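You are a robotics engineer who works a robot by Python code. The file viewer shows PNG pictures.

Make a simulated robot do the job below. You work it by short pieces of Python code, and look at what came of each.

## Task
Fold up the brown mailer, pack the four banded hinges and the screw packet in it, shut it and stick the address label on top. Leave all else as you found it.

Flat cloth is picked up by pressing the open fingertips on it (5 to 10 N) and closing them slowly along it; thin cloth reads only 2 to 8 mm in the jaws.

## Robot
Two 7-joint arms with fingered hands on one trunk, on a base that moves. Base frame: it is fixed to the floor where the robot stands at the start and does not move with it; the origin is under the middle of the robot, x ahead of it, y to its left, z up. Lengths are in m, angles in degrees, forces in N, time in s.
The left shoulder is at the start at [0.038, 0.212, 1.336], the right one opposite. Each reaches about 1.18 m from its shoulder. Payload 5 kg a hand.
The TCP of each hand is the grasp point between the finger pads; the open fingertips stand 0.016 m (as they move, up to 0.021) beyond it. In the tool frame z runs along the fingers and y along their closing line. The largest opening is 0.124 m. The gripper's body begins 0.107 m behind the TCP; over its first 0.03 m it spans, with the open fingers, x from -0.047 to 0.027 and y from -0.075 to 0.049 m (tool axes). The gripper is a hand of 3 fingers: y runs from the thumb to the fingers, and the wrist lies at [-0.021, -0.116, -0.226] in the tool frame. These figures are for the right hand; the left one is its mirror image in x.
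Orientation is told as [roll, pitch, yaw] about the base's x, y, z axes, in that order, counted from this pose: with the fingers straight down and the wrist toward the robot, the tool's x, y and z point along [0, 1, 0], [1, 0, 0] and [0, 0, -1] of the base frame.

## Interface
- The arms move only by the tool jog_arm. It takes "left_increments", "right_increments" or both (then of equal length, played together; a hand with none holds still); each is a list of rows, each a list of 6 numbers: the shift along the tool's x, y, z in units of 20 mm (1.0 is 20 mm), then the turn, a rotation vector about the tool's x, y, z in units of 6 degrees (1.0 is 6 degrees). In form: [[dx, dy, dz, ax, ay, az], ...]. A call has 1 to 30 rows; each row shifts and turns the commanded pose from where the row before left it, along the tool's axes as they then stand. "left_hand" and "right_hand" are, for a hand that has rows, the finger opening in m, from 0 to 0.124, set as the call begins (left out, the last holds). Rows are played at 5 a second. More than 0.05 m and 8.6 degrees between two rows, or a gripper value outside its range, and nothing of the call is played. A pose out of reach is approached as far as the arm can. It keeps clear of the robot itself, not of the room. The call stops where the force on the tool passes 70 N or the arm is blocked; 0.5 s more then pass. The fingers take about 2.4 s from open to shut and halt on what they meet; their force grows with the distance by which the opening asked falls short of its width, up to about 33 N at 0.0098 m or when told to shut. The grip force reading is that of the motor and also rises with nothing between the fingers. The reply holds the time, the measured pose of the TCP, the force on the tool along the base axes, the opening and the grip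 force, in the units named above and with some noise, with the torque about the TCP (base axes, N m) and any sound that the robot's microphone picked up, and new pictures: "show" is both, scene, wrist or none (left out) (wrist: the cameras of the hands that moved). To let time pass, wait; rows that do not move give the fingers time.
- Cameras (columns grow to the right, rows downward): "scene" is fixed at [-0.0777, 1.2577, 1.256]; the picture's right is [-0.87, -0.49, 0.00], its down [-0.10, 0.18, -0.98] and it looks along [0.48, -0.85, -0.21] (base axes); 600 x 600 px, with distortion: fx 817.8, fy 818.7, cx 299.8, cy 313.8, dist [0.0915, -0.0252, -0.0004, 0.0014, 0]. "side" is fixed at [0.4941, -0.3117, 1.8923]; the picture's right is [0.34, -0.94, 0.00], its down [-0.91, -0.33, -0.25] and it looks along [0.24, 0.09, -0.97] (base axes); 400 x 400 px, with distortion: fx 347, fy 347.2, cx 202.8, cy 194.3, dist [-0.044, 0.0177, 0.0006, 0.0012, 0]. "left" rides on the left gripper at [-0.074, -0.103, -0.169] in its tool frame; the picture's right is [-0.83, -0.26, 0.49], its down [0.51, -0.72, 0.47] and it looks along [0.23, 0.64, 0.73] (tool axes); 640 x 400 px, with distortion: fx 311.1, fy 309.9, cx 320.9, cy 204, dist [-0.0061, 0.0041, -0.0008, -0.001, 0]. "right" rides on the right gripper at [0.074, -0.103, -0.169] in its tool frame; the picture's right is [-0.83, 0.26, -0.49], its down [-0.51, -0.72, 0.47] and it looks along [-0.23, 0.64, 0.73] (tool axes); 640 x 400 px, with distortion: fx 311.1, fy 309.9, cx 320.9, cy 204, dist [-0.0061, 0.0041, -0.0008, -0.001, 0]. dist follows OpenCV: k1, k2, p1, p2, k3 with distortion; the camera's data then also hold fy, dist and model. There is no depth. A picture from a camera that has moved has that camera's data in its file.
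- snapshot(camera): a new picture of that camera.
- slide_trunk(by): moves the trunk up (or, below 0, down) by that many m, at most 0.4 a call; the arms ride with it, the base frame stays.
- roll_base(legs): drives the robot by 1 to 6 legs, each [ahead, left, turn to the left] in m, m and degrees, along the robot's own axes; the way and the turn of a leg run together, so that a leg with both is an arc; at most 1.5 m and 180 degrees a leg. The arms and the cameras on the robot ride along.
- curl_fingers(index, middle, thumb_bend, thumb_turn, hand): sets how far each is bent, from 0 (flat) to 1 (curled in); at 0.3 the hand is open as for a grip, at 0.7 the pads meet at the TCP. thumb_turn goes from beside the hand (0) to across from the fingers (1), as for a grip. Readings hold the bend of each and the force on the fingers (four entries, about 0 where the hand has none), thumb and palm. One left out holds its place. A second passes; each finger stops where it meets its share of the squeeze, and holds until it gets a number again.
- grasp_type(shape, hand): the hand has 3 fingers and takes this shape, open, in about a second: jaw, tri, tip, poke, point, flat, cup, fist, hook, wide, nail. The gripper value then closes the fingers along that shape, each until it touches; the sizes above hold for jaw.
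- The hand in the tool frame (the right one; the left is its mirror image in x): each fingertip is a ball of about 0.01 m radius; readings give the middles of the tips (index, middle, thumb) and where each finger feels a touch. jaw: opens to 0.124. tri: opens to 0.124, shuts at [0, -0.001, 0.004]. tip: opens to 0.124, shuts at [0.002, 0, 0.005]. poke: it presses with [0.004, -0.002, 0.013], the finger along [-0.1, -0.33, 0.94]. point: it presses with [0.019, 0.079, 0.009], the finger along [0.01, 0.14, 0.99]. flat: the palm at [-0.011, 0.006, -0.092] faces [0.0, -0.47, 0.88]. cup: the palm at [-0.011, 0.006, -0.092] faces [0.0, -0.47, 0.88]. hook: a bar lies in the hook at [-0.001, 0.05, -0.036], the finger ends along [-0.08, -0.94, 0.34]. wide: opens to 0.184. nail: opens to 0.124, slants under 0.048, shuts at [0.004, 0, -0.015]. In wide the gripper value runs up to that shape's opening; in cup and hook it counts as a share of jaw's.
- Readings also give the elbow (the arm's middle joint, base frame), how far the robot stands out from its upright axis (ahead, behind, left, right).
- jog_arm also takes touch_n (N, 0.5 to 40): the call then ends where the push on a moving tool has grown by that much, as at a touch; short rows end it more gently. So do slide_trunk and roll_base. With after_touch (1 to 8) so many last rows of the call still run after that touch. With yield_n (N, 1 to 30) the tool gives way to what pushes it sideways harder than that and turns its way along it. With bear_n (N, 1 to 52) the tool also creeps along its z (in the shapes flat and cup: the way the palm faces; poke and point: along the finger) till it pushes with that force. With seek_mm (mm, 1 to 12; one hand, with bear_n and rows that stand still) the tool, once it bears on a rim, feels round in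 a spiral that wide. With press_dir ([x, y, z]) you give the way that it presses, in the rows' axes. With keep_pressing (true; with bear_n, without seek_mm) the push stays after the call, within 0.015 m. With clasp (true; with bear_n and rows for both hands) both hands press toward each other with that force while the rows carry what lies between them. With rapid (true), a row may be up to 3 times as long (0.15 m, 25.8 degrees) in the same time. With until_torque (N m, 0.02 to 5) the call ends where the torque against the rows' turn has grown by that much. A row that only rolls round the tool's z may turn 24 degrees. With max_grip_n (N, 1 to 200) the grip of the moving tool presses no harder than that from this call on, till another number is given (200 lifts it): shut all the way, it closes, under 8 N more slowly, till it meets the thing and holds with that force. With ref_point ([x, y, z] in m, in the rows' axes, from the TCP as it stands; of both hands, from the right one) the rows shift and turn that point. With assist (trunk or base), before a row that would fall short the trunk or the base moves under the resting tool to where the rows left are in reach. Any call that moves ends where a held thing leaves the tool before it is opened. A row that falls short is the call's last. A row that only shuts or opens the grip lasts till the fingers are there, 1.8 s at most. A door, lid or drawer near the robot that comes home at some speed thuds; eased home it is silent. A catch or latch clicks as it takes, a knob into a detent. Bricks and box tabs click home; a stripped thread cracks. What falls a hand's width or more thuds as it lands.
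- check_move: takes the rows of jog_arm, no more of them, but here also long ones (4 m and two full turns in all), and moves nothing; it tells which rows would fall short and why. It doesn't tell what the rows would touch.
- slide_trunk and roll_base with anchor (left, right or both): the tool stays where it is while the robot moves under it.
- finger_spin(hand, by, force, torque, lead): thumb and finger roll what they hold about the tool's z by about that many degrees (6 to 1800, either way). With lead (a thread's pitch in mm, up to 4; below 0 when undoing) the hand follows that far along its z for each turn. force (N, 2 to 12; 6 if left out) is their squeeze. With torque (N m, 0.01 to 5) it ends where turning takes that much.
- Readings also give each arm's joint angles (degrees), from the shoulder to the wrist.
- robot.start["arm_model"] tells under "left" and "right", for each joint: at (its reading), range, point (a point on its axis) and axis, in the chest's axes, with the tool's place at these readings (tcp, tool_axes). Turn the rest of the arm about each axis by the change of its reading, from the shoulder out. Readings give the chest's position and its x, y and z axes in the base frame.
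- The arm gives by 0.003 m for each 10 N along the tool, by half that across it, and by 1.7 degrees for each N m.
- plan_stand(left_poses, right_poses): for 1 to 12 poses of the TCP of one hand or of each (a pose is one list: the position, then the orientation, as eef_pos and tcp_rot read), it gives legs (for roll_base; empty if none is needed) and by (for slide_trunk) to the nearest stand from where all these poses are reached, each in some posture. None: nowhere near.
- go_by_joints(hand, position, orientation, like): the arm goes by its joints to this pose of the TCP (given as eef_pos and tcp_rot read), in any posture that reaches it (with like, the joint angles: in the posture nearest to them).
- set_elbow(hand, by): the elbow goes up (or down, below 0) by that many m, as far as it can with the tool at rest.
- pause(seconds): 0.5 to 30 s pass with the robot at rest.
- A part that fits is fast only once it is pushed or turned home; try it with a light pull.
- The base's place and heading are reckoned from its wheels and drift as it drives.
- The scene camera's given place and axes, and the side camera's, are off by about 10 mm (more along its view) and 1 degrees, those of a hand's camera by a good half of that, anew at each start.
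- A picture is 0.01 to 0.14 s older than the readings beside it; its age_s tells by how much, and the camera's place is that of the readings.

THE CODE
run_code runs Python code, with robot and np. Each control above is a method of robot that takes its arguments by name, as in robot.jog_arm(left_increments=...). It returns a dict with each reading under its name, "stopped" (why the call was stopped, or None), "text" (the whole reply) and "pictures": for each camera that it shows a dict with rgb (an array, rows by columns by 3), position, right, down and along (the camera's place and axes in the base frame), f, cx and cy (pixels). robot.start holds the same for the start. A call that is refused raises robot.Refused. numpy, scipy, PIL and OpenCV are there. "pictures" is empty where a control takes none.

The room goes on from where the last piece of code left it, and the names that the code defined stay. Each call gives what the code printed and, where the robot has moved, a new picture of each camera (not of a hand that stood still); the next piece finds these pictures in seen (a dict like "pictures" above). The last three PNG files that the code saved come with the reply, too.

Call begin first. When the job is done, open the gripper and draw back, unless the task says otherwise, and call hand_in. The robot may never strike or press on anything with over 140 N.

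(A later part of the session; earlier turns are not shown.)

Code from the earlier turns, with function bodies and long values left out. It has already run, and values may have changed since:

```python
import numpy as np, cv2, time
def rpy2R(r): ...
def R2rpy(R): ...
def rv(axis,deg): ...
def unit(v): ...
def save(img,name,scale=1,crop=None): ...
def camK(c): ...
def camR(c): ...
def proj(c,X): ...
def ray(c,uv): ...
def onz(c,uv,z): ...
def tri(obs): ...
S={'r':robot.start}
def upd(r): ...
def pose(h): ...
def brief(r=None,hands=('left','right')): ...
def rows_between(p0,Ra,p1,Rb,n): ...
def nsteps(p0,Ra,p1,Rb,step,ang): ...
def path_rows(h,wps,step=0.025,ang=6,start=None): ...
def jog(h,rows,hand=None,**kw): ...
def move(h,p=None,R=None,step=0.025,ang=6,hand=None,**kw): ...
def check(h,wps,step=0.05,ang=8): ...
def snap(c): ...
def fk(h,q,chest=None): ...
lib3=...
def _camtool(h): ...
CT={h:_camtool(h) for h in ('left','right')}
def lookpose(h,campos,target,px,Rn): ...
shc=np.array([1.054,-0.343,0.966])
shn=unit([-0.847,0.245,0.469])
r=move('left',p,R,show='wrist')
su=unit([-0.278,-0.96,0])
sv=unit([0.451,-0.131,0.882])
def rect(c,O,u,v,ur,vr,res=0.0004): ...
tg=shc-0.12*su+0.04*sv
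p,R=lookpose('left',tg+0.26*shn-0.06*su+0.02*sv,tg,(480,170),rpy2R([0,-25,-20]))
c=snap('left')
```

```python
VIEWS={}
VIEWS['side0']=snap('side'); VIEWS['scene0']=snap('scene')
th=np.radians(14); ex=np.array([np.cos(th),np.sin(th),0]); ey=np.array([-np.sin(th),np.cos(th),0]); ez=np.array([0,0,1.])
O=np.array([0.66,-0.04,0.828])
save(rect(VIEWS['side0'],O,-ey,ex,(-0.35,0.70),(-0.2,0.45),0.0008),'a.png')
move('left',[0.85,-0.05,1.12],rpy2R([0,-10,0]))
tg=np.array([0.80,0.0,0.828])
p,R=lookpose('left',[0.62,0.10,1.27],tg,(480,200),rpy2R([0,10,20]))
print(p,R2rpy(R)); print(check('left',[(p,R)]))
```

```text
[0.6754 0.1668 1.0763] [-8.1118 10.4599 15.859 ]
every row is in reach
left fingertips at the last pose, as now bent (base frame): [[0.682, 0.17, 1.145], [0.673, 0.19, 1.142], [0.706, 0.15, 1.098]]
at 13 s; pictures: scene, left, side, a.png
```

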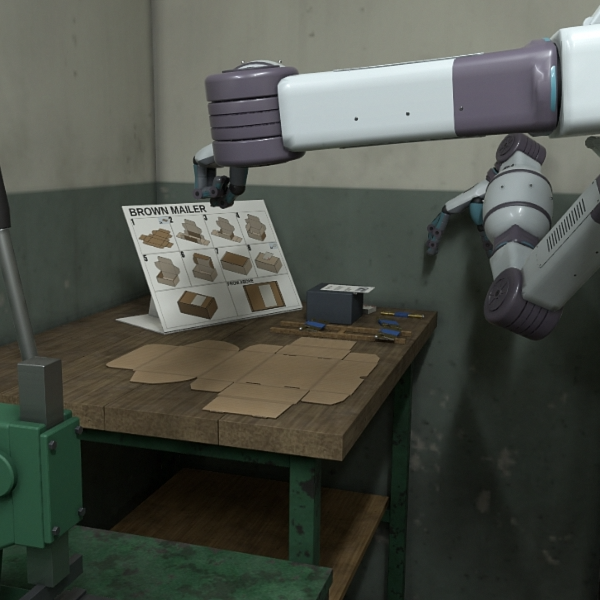

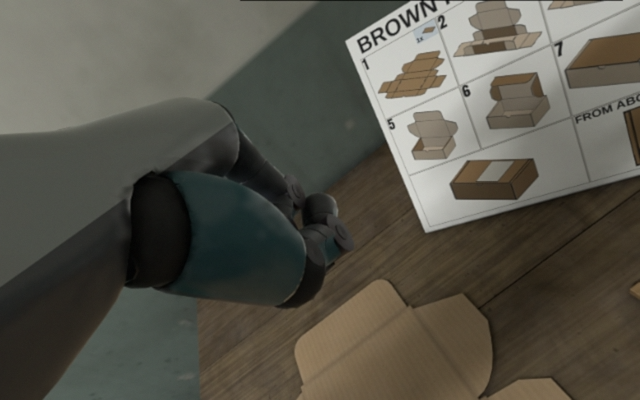

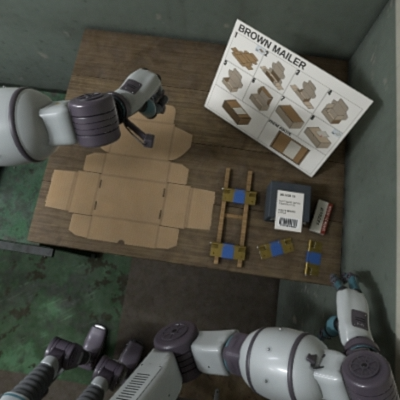

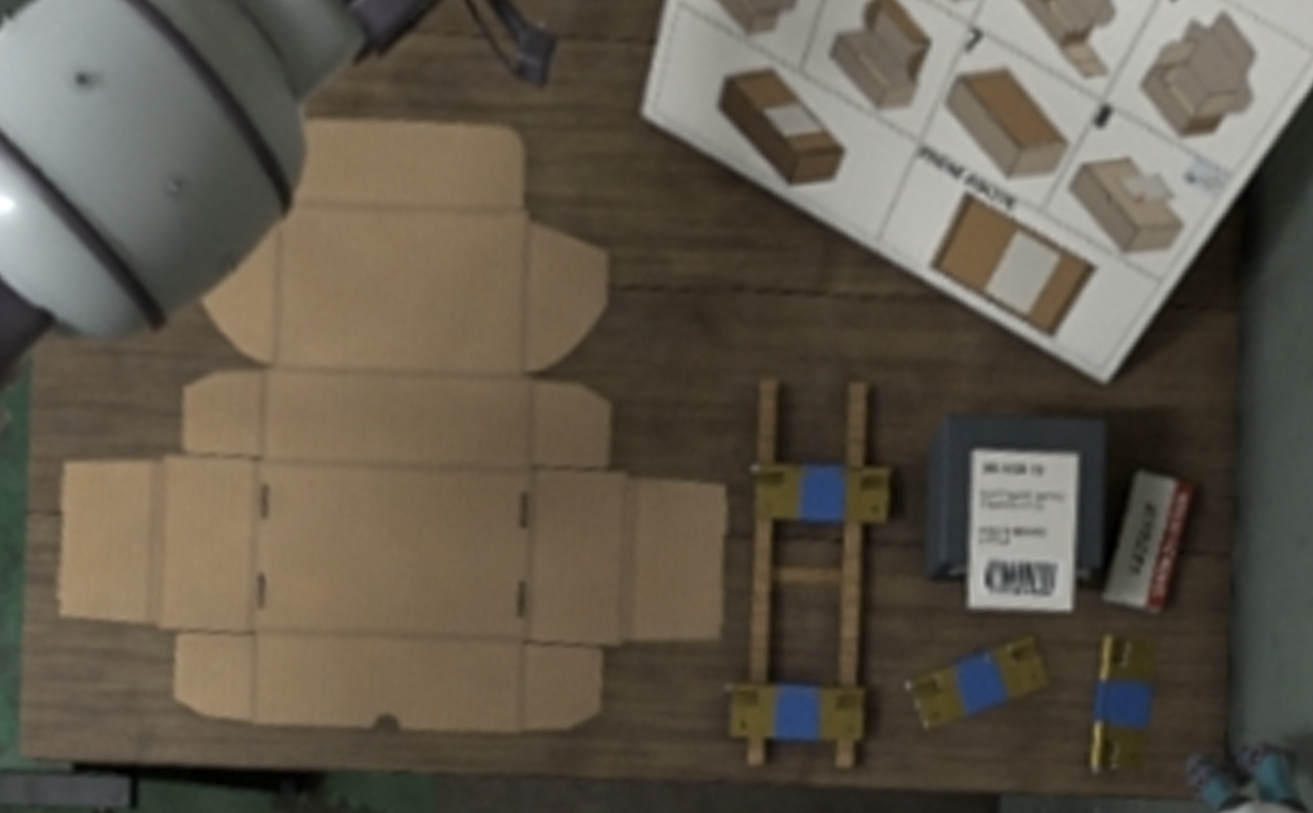

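```python
move('left',p,R); robot.pause(seconds=0.5); VIEWS['L1']=snap('left')
save(VIEWS['L1']['rgb'],'a.png',2)
tg=np.array([0.66,-0.04,0.828])
p,R=lookpose('left',[0.60,0.06,1.17],tg,(460,220),rpy2R([0,30,20])); print(p,R2rpy(R)); print(check('left',[(p,R)]))
r=move('left',p,R); robot.pause(seconds=0.5); VIEWS['L2']=snap('left'); brief()
save(VIEWS['L2']['rgb'],'b.png',2)
```

```text
[0.6185 0.0979 0.962 ] [-13.7022  22.5339  15.4117]
every row is in reach
left fingertips at the last pose, as now bent (base frame): [[0.637, 0.112, 1.027], [0.627, 0.131, 1.024], [0.653, 0.086, 0.98]]
t=17.9 stop=None
  L p=[0.6188, 0.1002, 0.962] rpy=[-13.5, 22.5, 15.6] F=[0.4, -0.5, -0.7] T=[0.0, 0.04, -0.01] w=0.0000 g=0.0 ff=[0.0, 0.0, 0.0, 0.0, 0.1, 0.0]
  R p=[0.5492, -0.6257, 1.0132] rpy=[0.0, 0.0, 0.0] F=[0.6, 0.1, 0.4] T=[0.0, -0.02, 0.05] w=0.1239 g=0.0 ff=[0.1, 0.0, 0.1, 0.0, 0.0, 0.1]
  extra: {"left joints allow a turn about the tool's z of": [230.0, -100.0]}
at 18 s; pictures: scene, left, side, a.png, b.png
```

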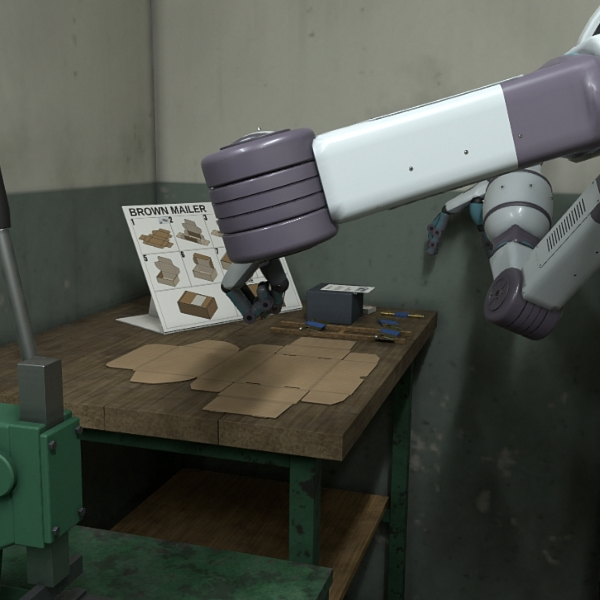

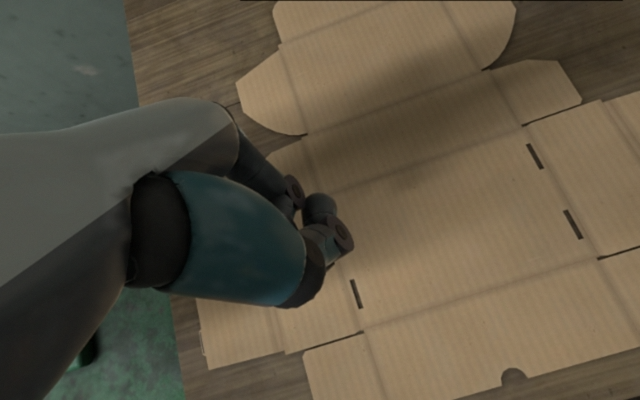

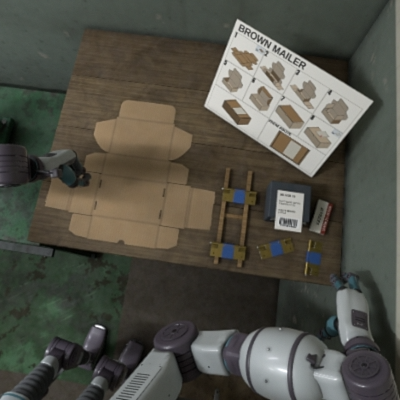

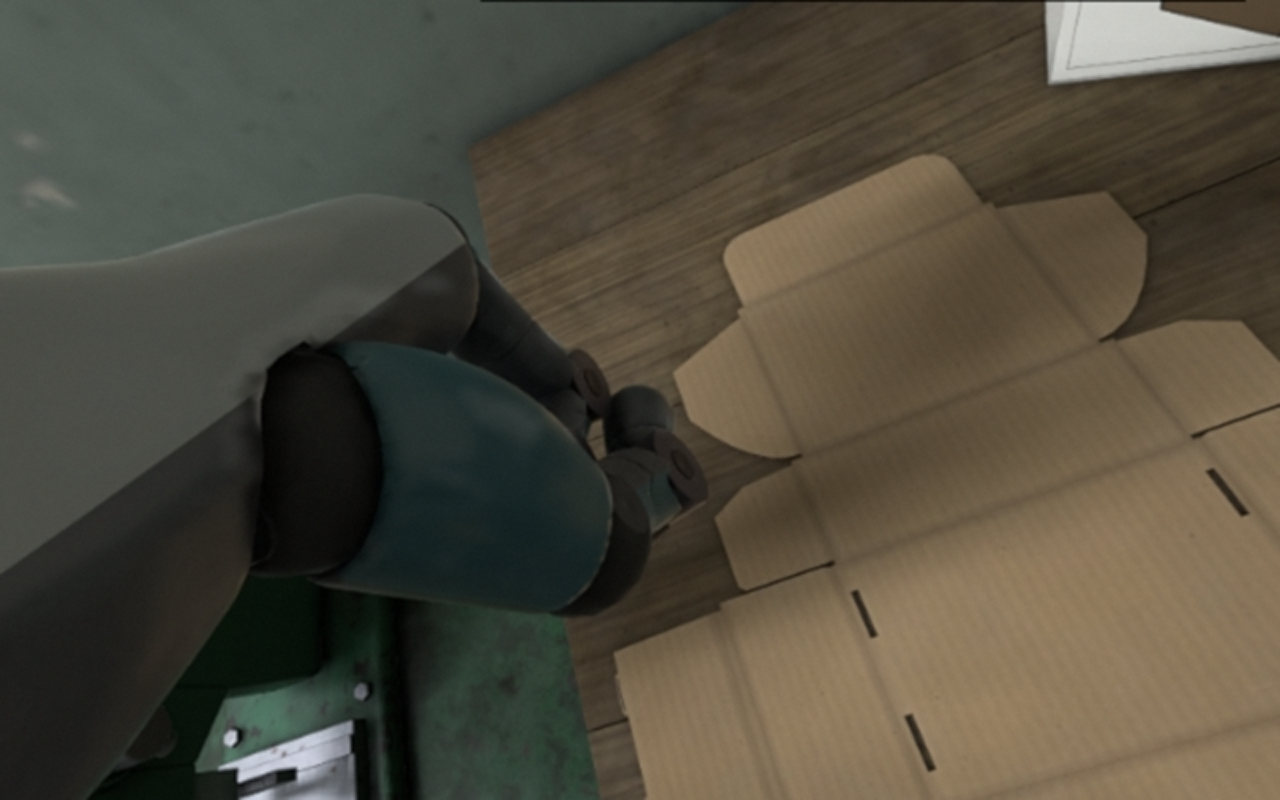

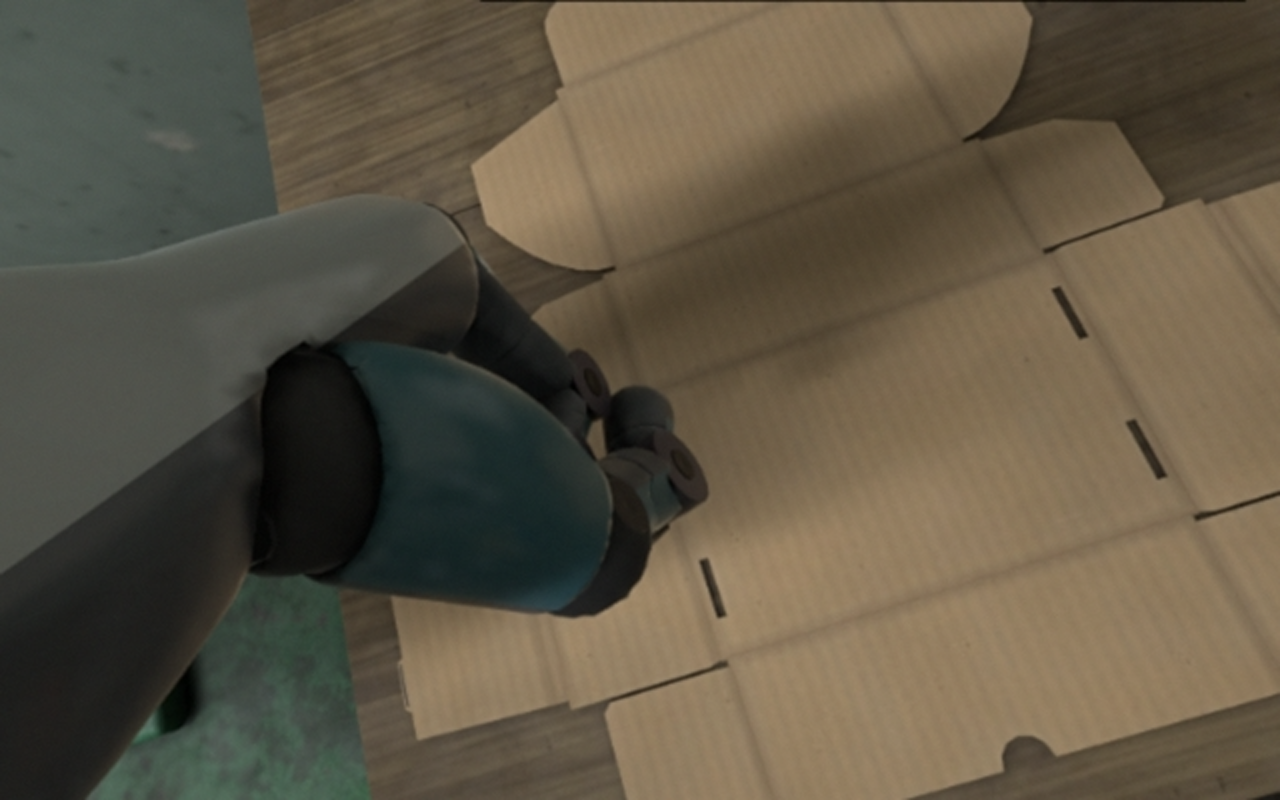

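```python
def look(h,campos,tg,px,rn,key,go=True):
    p,R=lookpose(h,campos,tg,px,rpy2R(rn)); print(p,R2rpy(R)); t=check(h,[(p,R)]); print(t.split('\n')[0])
    if go and t.startswith('every'):
        move(h,p,R); upd(robot.pause(seconds=0.5)); VIEWS[key]=snap(h); return VIEWS[key]
c=look('left',[0.62,-0.12,1.17],[0.68,-0.18,0.828],(440,220),[0,30,0],'L3')
save(c['rgb'],'a.png',2)
c=look('left',[0.60,-0.30,1.22],[0.72,-0.50,0.828],(470,200),[0,20,-30],'L4',False)
```

```text
[ 0.6673 -0.0694  0.9694] [-7.112  18.0696 -2.0198]
every row is in reach
[ 0.7133 -0.3018  1.0405] [ -6.5654   1.8872 -29.3205]
every row is in reach
at 22 s; pictures: scene, left, side, a.png
```

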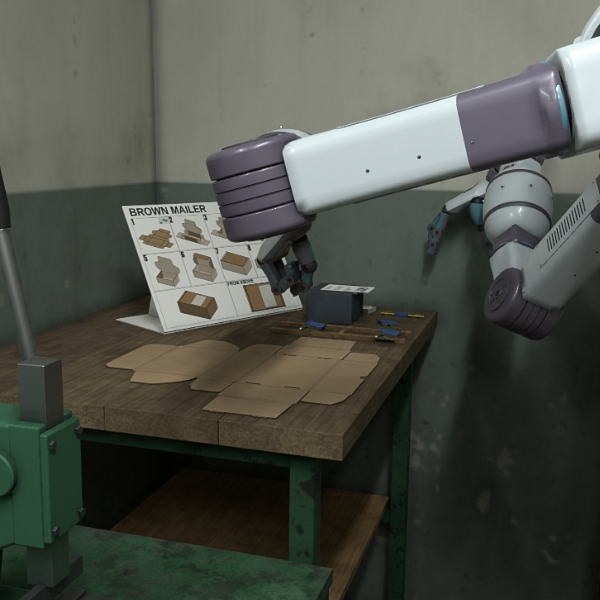

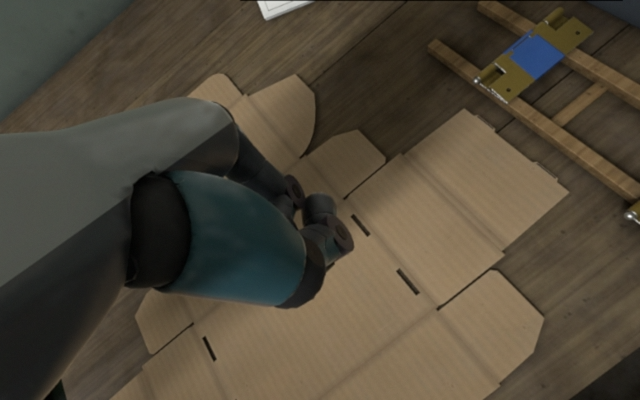

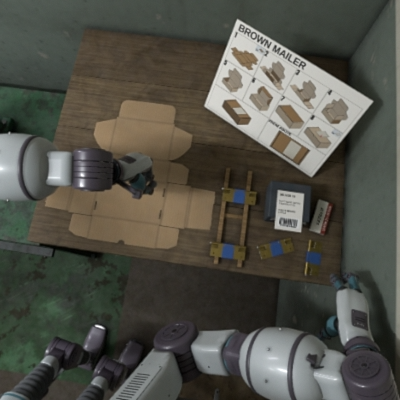

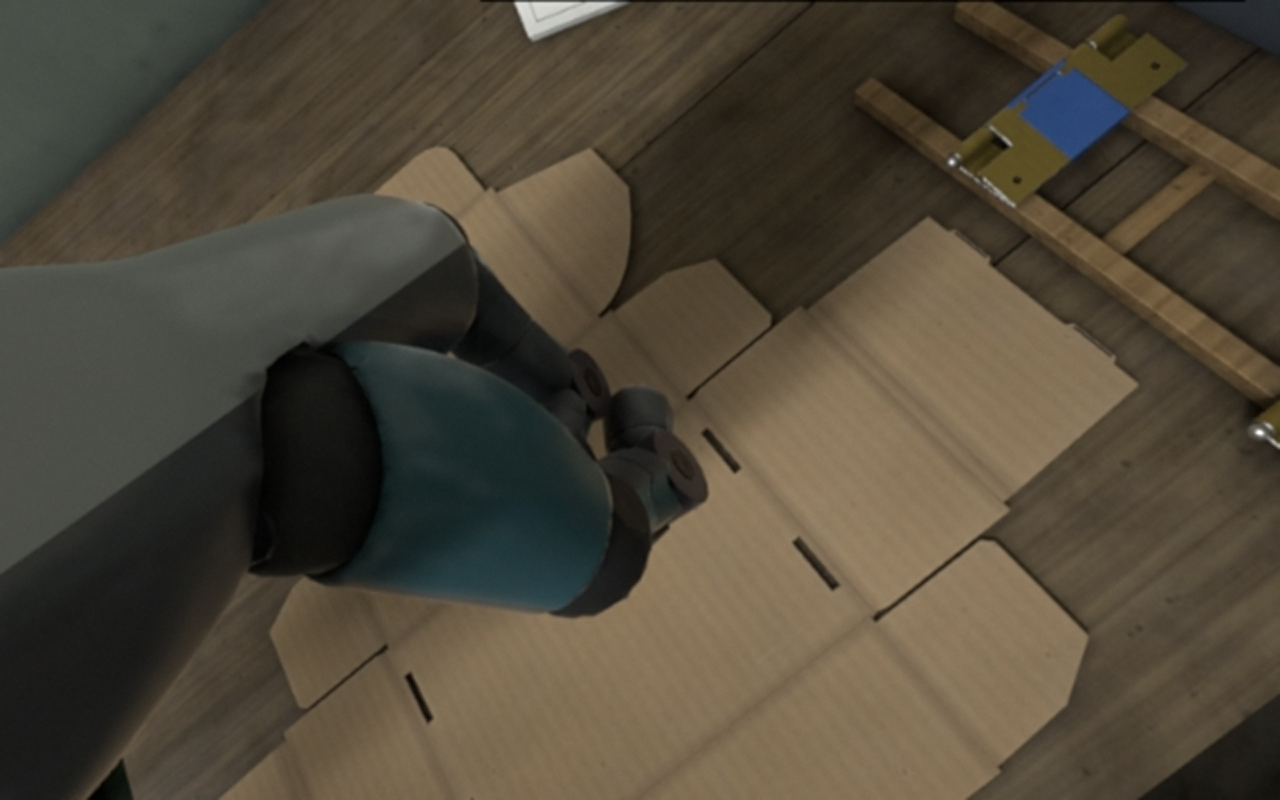

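```python
move('left',[0.68,-0.15,1.05],rpy2R([-7,10,-10]))
c=look('left',[0.60,-0.30,1.22],[0.72,-0.50,0.828],(470,200),[0,20,-30],'L4')
save(c['rgb'],'a.png',2); brief()
```

```text
[ 0.7133 -0.3018  1.0405] [ -6.5654   1.8872 -29.3205]
every row is in reach
t=25.6 stop=None
  L p=[0.7137, -0.3035, 1.0405] rpy=[-6.6, 1.7, -29.4] F=[0.6, -0.3, 0.8] T=[0.03, 0.04, 0.03] w=0.0000 g=0.2 ff=[0.0, 0.1, 0.0, 0.0, 0.1, 0.0]
  R p=[0.5489, -0.6257, 1.0127] rpy=[0.0, 0.0, 0.0] F=[0.2, 0.0, -0.1] T=[0.0, 0.0, 0.02] w=0.1239 g=0.0 ff=[0.0, 0.1, 0.1, 0.1, 0.0, 0.0]
  extra: {'left_mean force': [0.08, -0.4, 0.17], 'right_mean force': [-0.05, 0.19, 0.26]}
at 26 s; pictures: scene, left, side, a.png
```

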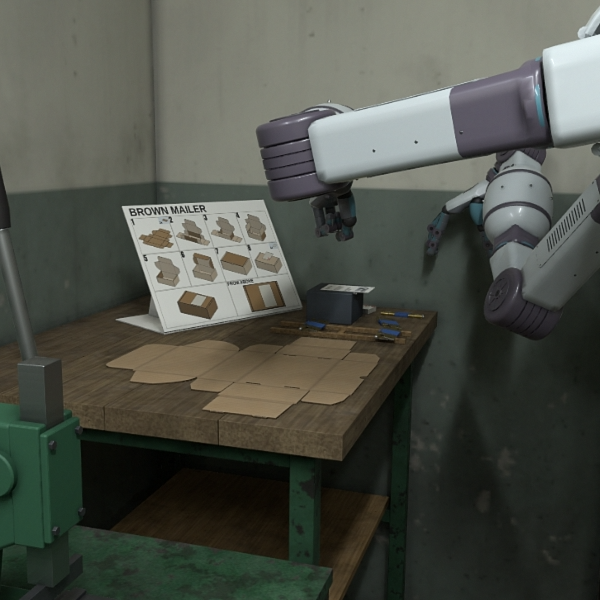

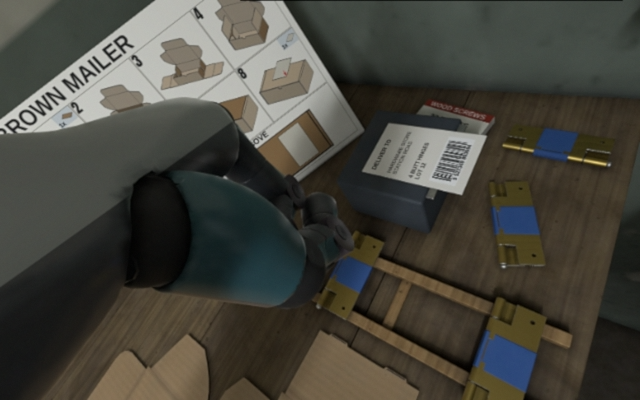

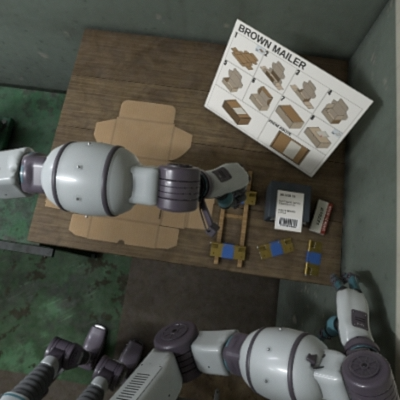

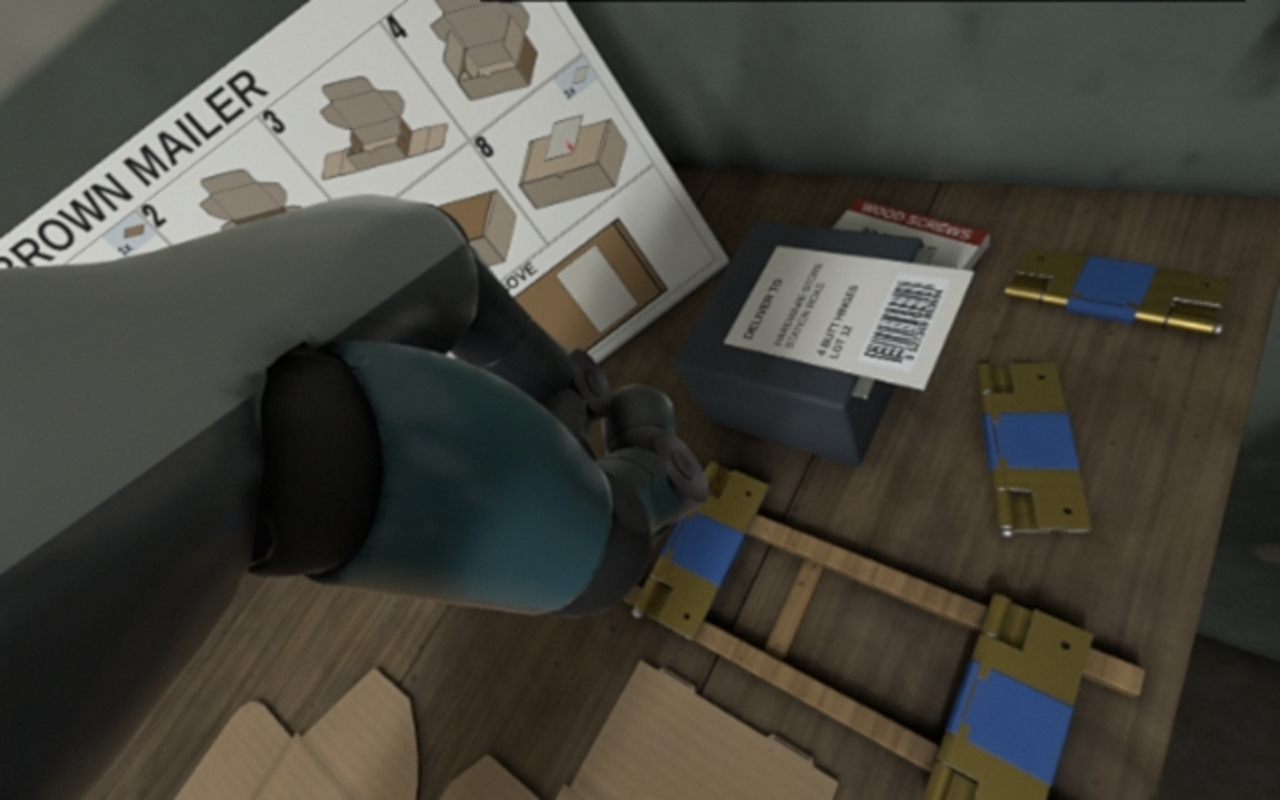

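```python
move('left',[0.62,0.20,1.08],rpy2R([0,0,0]))
print(check('right',[([0.58,-0.45,1.08],rpy2R([0,0,10]))]))
r=move('right',[0.58,-0.45,1.08],rpy2R([0,0,10])); brief(); print(r['right_joint angles'],r['right_elbow'],r['left_joint angles'],r['left_elbow'])
```

```text
every row is in reach
right fingertips at the last pose, as now bent (base frame): [[0.647, -0.43, 1.076], [0.653, -0.454, 1.075], [0.508, -0.463, 1.078]]
t=32.4 stop=stopped in row 5 (right hand): the arm was blocked (upper arm on something outside); the commanded pose is now the measured one
  L p=[0.6189, 0.2015, 1.0812] rpy=[0.2, 0.2, 0.0] F=[0.0, -0.1, 0.1] T=[0.0, 0.0, 0.04] w=0.0000 g=0.0 ff=[0.0, 0.0, 0.0, 0.0, 0.1, 0.1]
  R p=[0.562, -0.5554, 1.0418] rpy=[-0.6, 0.5, 3.8] F=[0.4, 0.6, 0.0] T=[0.02, 0.01, 0.04] w=0.1240 g=0.2 ff=[0.0, 0.1, 0.1, 0.0, 0.0, 0.0]
  extra: {"right joints allow a turn about the tool's z of": [250.0, -190.0], 'the right upper arm leant on something, up to 29 N': '', 'stops so far': 1, 'stopped in row 5 (right hand)': 'the arm was blocked (upper arm on something outside); the commanded pose is now the measured one'}
[41.1, 15.5, 40.6, 114.8, 23.1, -115.2, -32.7] [0.2535, -0.3633, 0.9352] [94.2, 61.0, -80.2, 128.3, 50.7, -79.0, 69.1] [0.2964, 0.6091, 1.2856]
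at 32 s; pictures: scene, right, left, side
```

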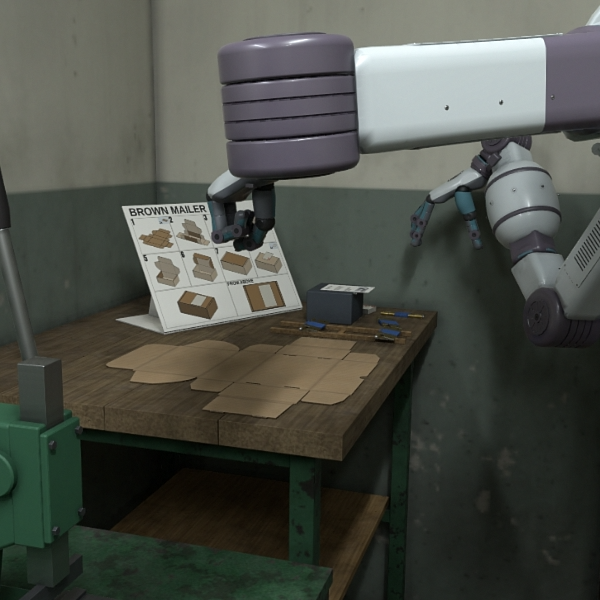

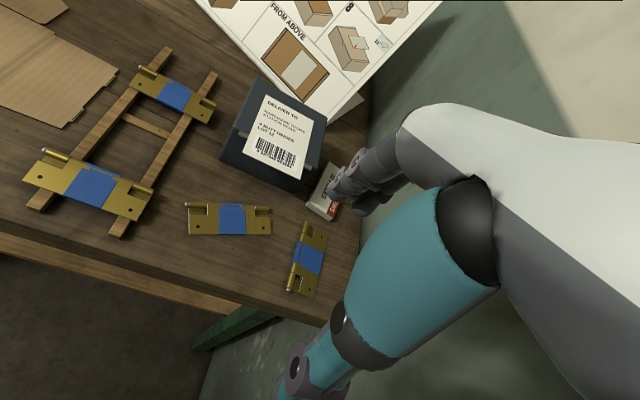

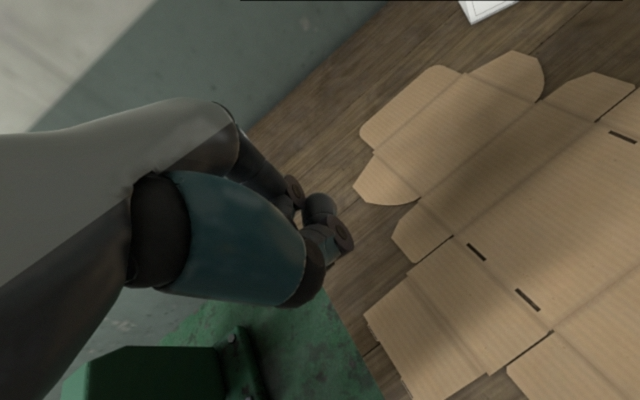

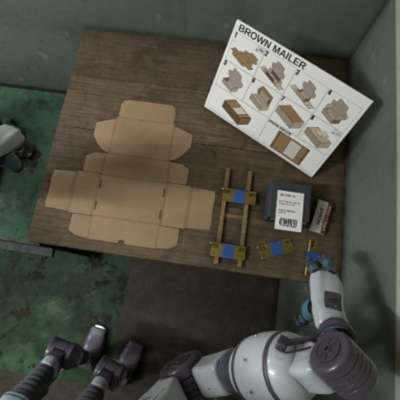

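```python
VIEWS['R0']=snap('right'); VIEWS['L5']=snap('left'); VIEWS['side1']=snap('side')
save(VIEWS['side1']['rgb'],'a.png',5,(100,300,340,400))
print(S['last']['text'])
for cp,rn in [([0.55,0.12,1.20],[0,10,-90]),([0.60,0.15,1.20],[0,20,-70]),([0.6,0.1,1.20],[0,30,-60])]:
    look('left',cp,[0.2,-0.4,0.85],(500,220),rn,'X',False)
```

```text
t: 32.4
left_eef_pos: [0.6189, 0.2015, 1.0812]
left_tcp_rot: [0.2, 0.2, 0.0]
left_force: [0.0, -0.1, 0.1]
left_wrist_torque: [0.0, 0.0, 0.04]
left_grip_width: 0.0
left_grip_force: 0.0
left_shape: fist
left_bend: [1.0, 1.0, 0.84, 0.83]
left_finger forces: [0.0, 0.0, 0.0, 0.0, 0.1, 0.1]
left_fingertips: [[-0.0079, -0.0062, -0.0695], [0.0143, -0.008, -0.069], [-0.0269, 0.0202, -0.023]]
left_joint angles: [94.2, 61.0, -80.2, 128.3, 50.7, -79.0, 69.1]
left_elbow: [0.2964, 0.6091, 1.2856]
right_eef_pos: [0.562, -0.5554, 1.0418]
right_tcp_rot: [-0.6, 0.5, 3.8]
right_force: [0.4, 0.6, 0.0]
right_wrist_torque: [0.02, 0.01, 0.04]
right_grip_width: 0.124
right_grip_force: 0.2
right_shape: jaw
right_bend: [0.3, 0.3, 0.3, 0.97]
right_finger forces: [0.0, 0.1, 0.1, 0.0, 0.0, 0.0]
right_fingertips: [[0.0092, 0.0709, 0.0044], [-0.0165, 0.0721, 0.0047], [0.0005, -0.0721, 0.0018]]
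right_joint angles: [41.1, 15.5, 40.6, 114.8, 23.1, -115.2, -32.7]
right_elbow: [0.2535, -0.3633, 0.9352]
right joints allow a turn about the tool's z of: [250.0, -190.0]
the right upper arm leant on something, up to 29 N
trunk travel left (down, up): [-0.52, 0.043]
robot x, y, heading: [0.0003, -0.0034, 0.2]
stands out: [0.674, 0.26, 0.693, 0.643]
chest position: [0.0191, 0.0007, 1.3424]
chest axes: [[0.9604, -0.0002, -0.2785], [0.0001, 1.0, -0.0003], [0.2785, 0.0003, 0.9604]]
stops so far: 1
stopped in row 5 (right hand): the arm was blocked (upper arm on something outside); the commanded pose is now the measured one
[ 0.5619 -0.0554  1.0811] [-25.1454 -26.0962 -84.5011]
every row is in reach
[0.5947 0.0003 1.0497] [-41.5743 -11.6151 -69.7251]
every row is in reach
[ 0.5757 -0.0215  1.0277] [-47.8741   2.4905 -63.6421]
every row is in reach
at 32 s; pictures: scene, side, a.png
```

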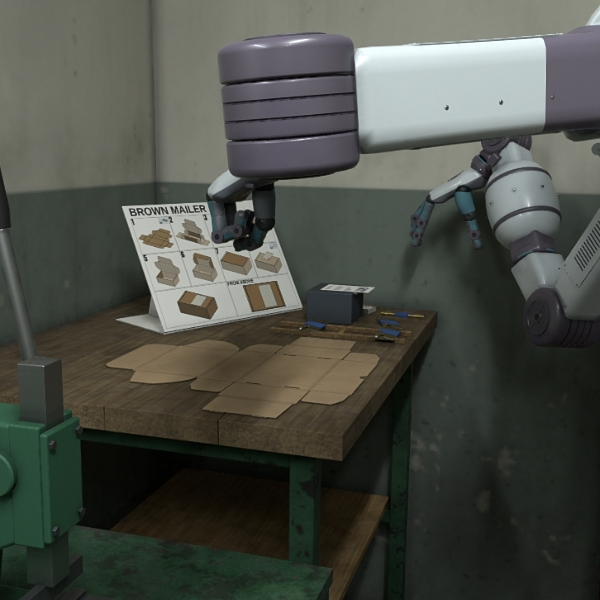

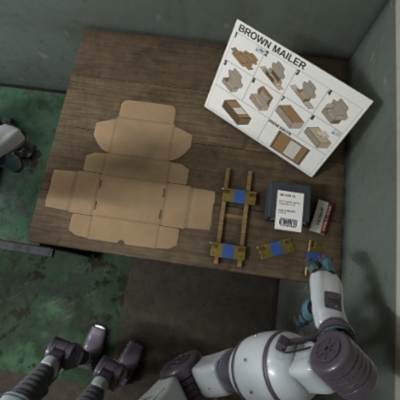

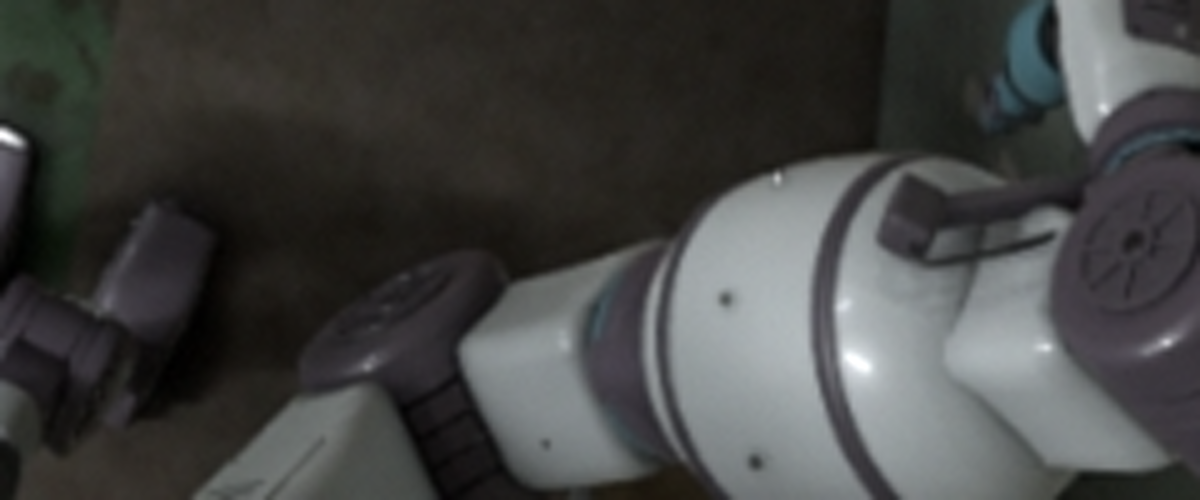

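```python
c=look('left',[0.60,0.15,1.22],[0.2,-0.4,0.85],(500,220),[0,20,-70],'X1')
save(c['rgb'],'a.png',2); brief()
```

```text
[0.5968 0.003  1.0669] [-40.4363 -10.9163 -69.969 ]
every row is in reach
t=36.2 stop=None
  L p=[0.5959, 0.0035, 1.0668] rpy=[-40.3, -11.0, -70.0] F=[-0.1, -0.6, 1.0] T=[0.0, -0.01, 0.03] w=0.0000 g=0.1 ff=[0.1, 0.0, 0.1, 0.0, 0.1, 0.0]
  R p=[0.5623, -0.5562, 1.0413] rpy=[-0.4, 0.3, 3.9] F=[0.8, 0.2, -0.2] T=[-0.03, -0.01, 0.03] w=0.1240 g=0.0 ff=[0.0, 0.0, 0.0, 0.1, 0.0, 0.1]
  extra: {'left_mean force': [-0.19, 0.44, 0.16], 'right_mean force': [0.18, 0.34, 0.28], 'stops so far': 1}
at 36 s; pictures: scene, left, side, a.png
```

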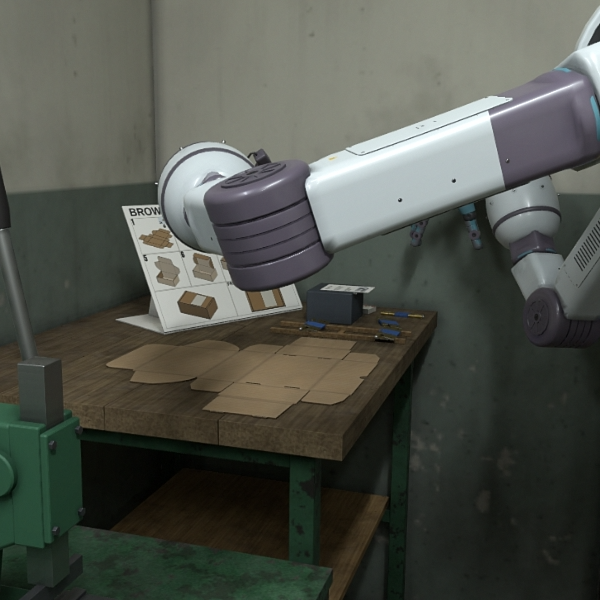

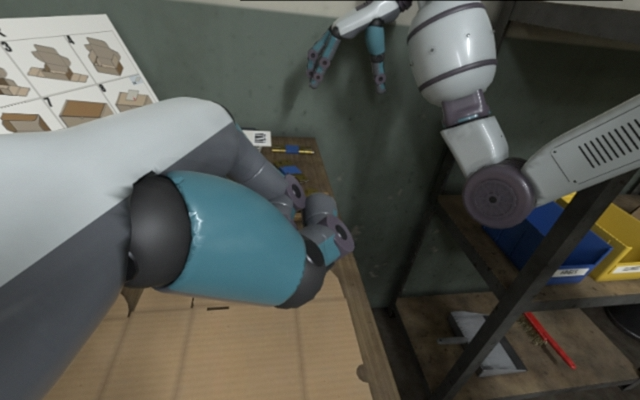

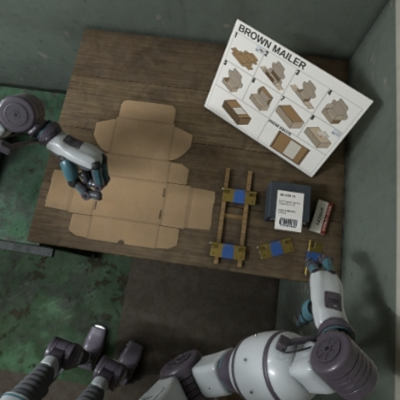

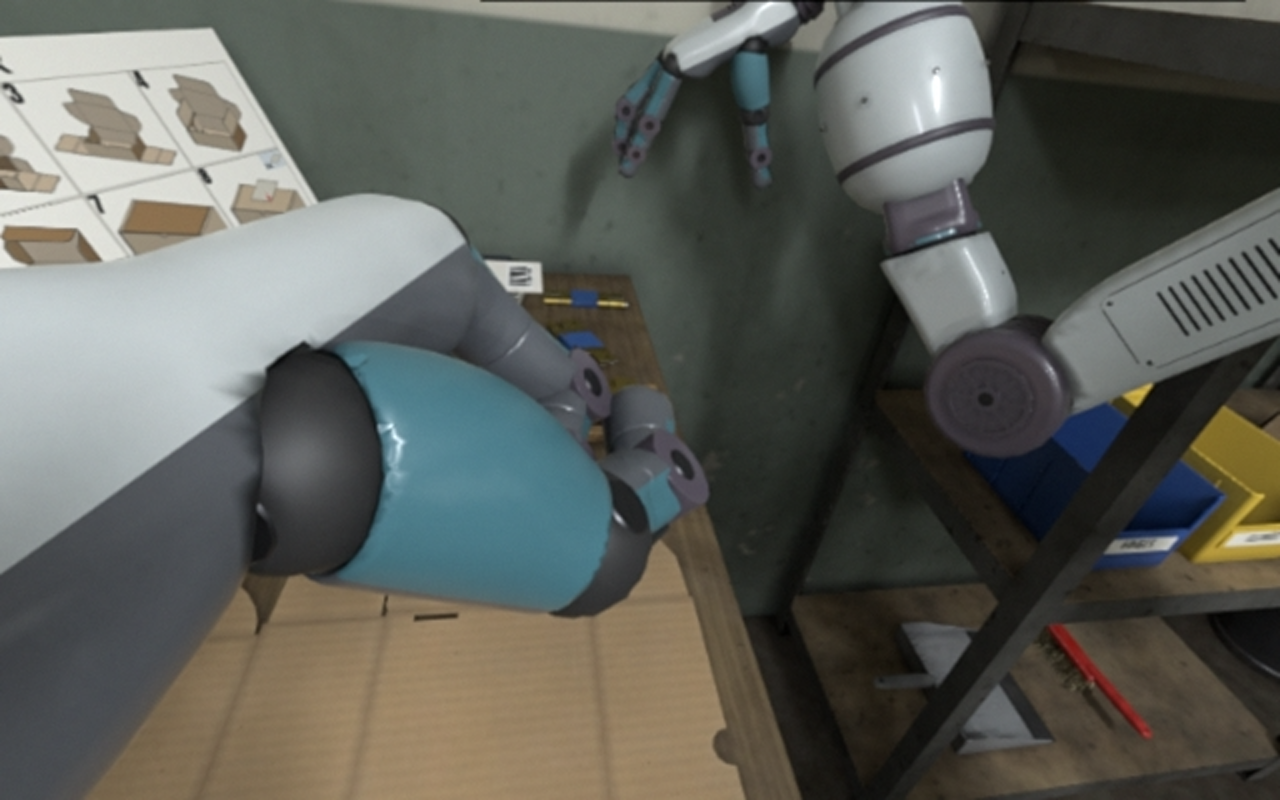

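```python
c=look('left',[0.62,0.18,1.25],[0.10,-0.38,1.2],(480,200),[-50,-20,-70],'X2')
if c: save(c['rgb'],'a.png',2)
brief()
```

```text
[ 0.5544 -0.0003  1.1592] [-60.0036 -24.622  -75.2626]
every row is in reach
t=38.7 stop=None
  L p=[0.5571, -0.0014, 1.1588] rpy=[-60.2, -24.6, -75.2] F=[0.3, 0.4, 0.0] T=[0.02, -0.01, 0.01] w=0.0000 g=0.0 ff=[0.0, 0.0, 0.1, 0.1, 0.0, 0.0]
  R p=[0.5623, -0.5561, 1.0414] rpy=[-0.4, 0.3, 3.9] F=[0.4, 0.4, -0.7] T=[-0.03, -0.03, 0.03] w=0.1240 g=0.1 ff=[0.1, 0.1, 0.1, 0.1, 0.2, 0.0]
  extra: {'left_mean force': [-0.42, 0.26, -0.38], 'right_mean force': [0.15, 0.27, 0.12], 'stops so far': 1}
at 39 s; pictures: scene, left, side, a.png
```

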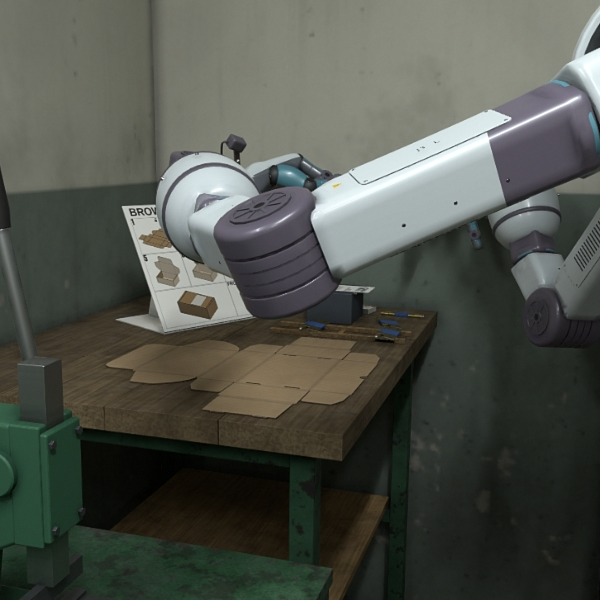

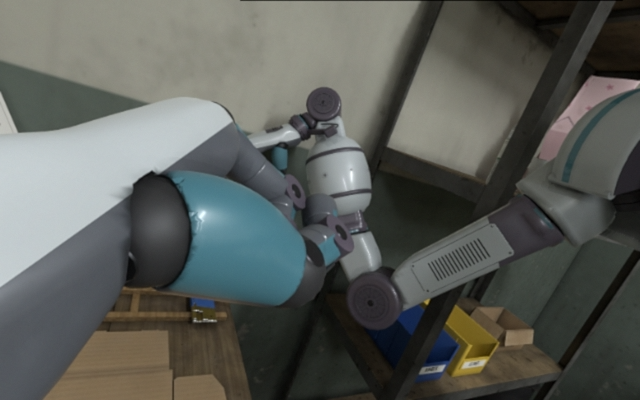

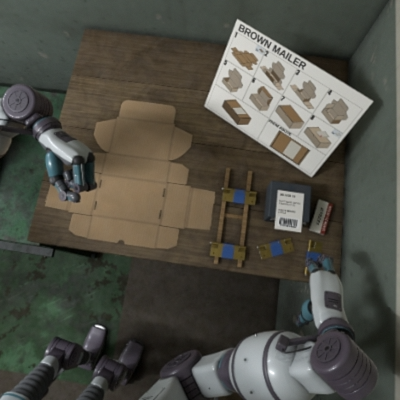

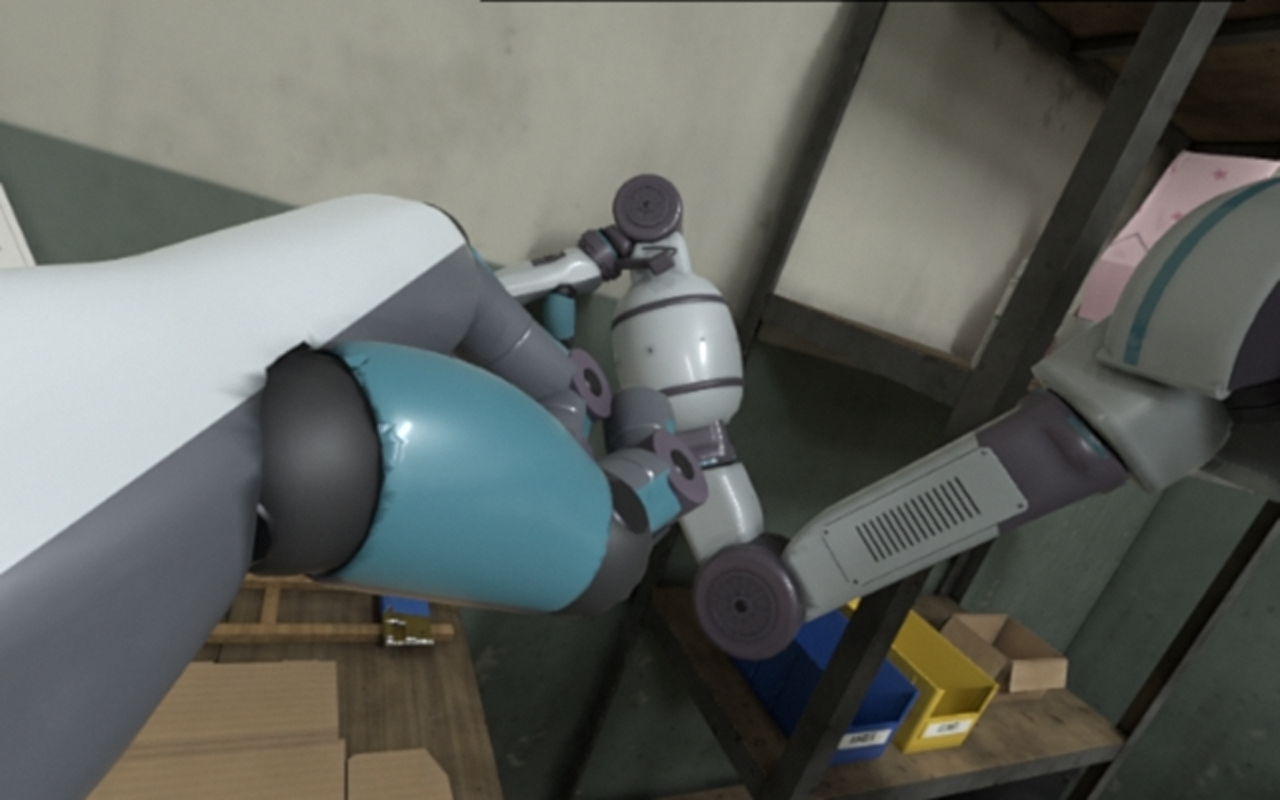

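```python
def hray(c,uv):
    d=ray(c,uv)[0]; return np.array(c['position'])[:2],unit(d[:2])
for c,uv in [(VIEWS['X1'],(1060/2,570/2)),(VIEWS['X1'],(1170/2,420/2)),(VIEWS['X2'],(1130/2,130/2)),(VIEWS['X2'],(850/2,680/2)),(VIEWS['X2'],(830/2,90/2))]:
    o,d=hray(c,uv); print(o,d,[ (o+d*(yy-o[1])/d[1]) for yy in (-0.34,-0.37,-0.40,-0.77)])
print(tri([(VIEWS['X1'],(1105/2,542/2)),(VIEWS['X2'],(838/2,738/2))]))
move('left',[0.62,0.10,1.12],rpy2R([0,0,0]))
for cp,rn in [([0.55,0.10,1.30],[20,0,80]),([0.6,0.10,1.30],[40,-10,70])]:
    look('left',cp,[0.3,0.8,0.7],(480,200),rn,'X',False)
```

```text
[0.5983 0.1464] [-0.7134 -0.7007] [array([ 0.1031, -0.34  ]), array([ 0.0725, -0.37  ]), array([ 0.042, -0.4  ]), array([-0.3348, -0.77  ])]
[0.5983 0.1464] [-0.7123 -0.7019] [array([ 0.1047, -0.34  ]), array([ 0.0742, -0.37  ]), array([ 0.0438, -0.4   ]), array([-0.3317, -0.77  ])]
[0.6219 0.1747] [-0.7085 -0.7057] [array([ 0.1051, -0.34  ]), array([ 0.075, -0.37 ]), array([ 0.0449, -0.4   ]), array([-0.3266, -0.77  ])]
[0.6219 0.1747] [-0.7081 -0.7061] [array([ 0.1058, -0.34  ]), array([ 0.0757, -0.37  ]), array([ 0.0456, -0.4   ]), array([-0.3254, -0.77  ])]
[0.6219 0.1747] [-0.3984 -0.9172] [array([ 0.3984, -0.34  ]), array([ 0.3853, -0.37  ]), array([ 0.3723, -0.4   ]), array([ 0.2116, -0.77  ])]
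(array([ 0.1997, -0.2271,  0.8834]), [array([-0.1, -0.2]), array([0.1, 0.2])])
[0.4108 0.2493 1.2419] [ 34.7713 -18.5377  82.8253]
every row is in reach
[0.4687 0.2618 1.2599] [ 46.2833 -11.963   72.9972]
every row is in reach
at 43 s; pictures: scene, left, side
```

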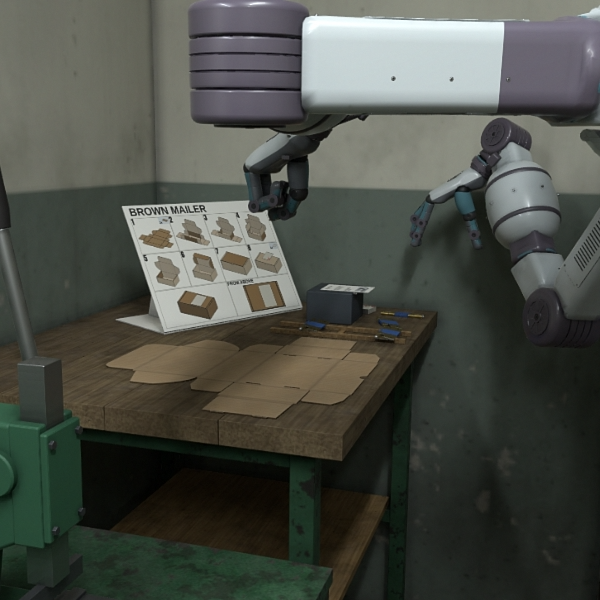

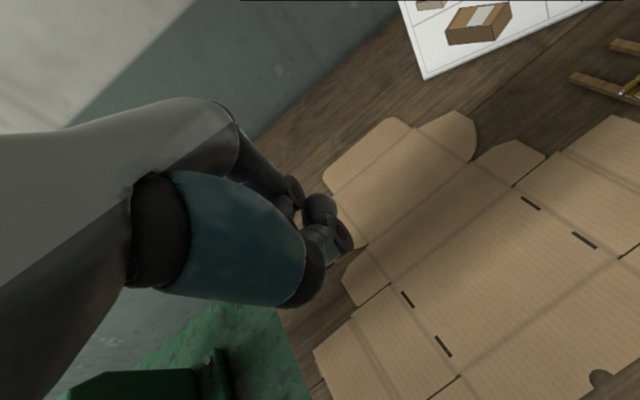

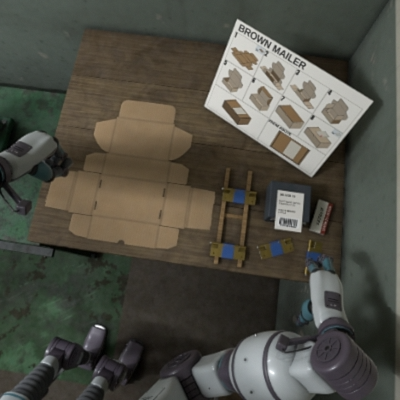

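```python
def arms():
    r=S['r']
    for h in ('left','right'):
        t,T,pts,ax=fk(h,r[h+'_joint angles'])
        print(h,r[h+'_joint angles'],'elbow',r[h+'_elbow'],'wrist',pts[5])
p,R=lookpose('left',[0.62,0.0,1.35],[0.45,0.75,0.8],(480,200),rpy2R([40,-10,60])); print(p,R2rpy(R))
rows=path_rows('left',[(p,R)]); print(len(rows))
for i in range(0,len(rows),4):
    r=jog('left',rows[i:i+4]); print(r['stopped'],r['left_elbow'],r['left_joint angles'])
    if r['stopped'] or r['left_elbow'][1]>0.64: break
VIEWS['X3']=snap('left'); save(VIEWS['X3']['rgb'],'a.png',2)
```

```text
[0.5192 0.1842 1.3189] [ 47.7988 -14.1991  62.4656]
14
None [0.4225, 0.4905, 1.4127] [118.1, 39.7, -93.6, 124.7, 66.7, -107.4, 93.3]
stopped in row 4 (right hand): the arm was blocked; the commanded pose is now the measured one [0.4143, 0.4175, 1.5504] [135.5, 29.4, -110.8, 117.9, 86.5, -114.8, 105.6]
at 45 s; pictures: scene, right, left, side, a.png
```

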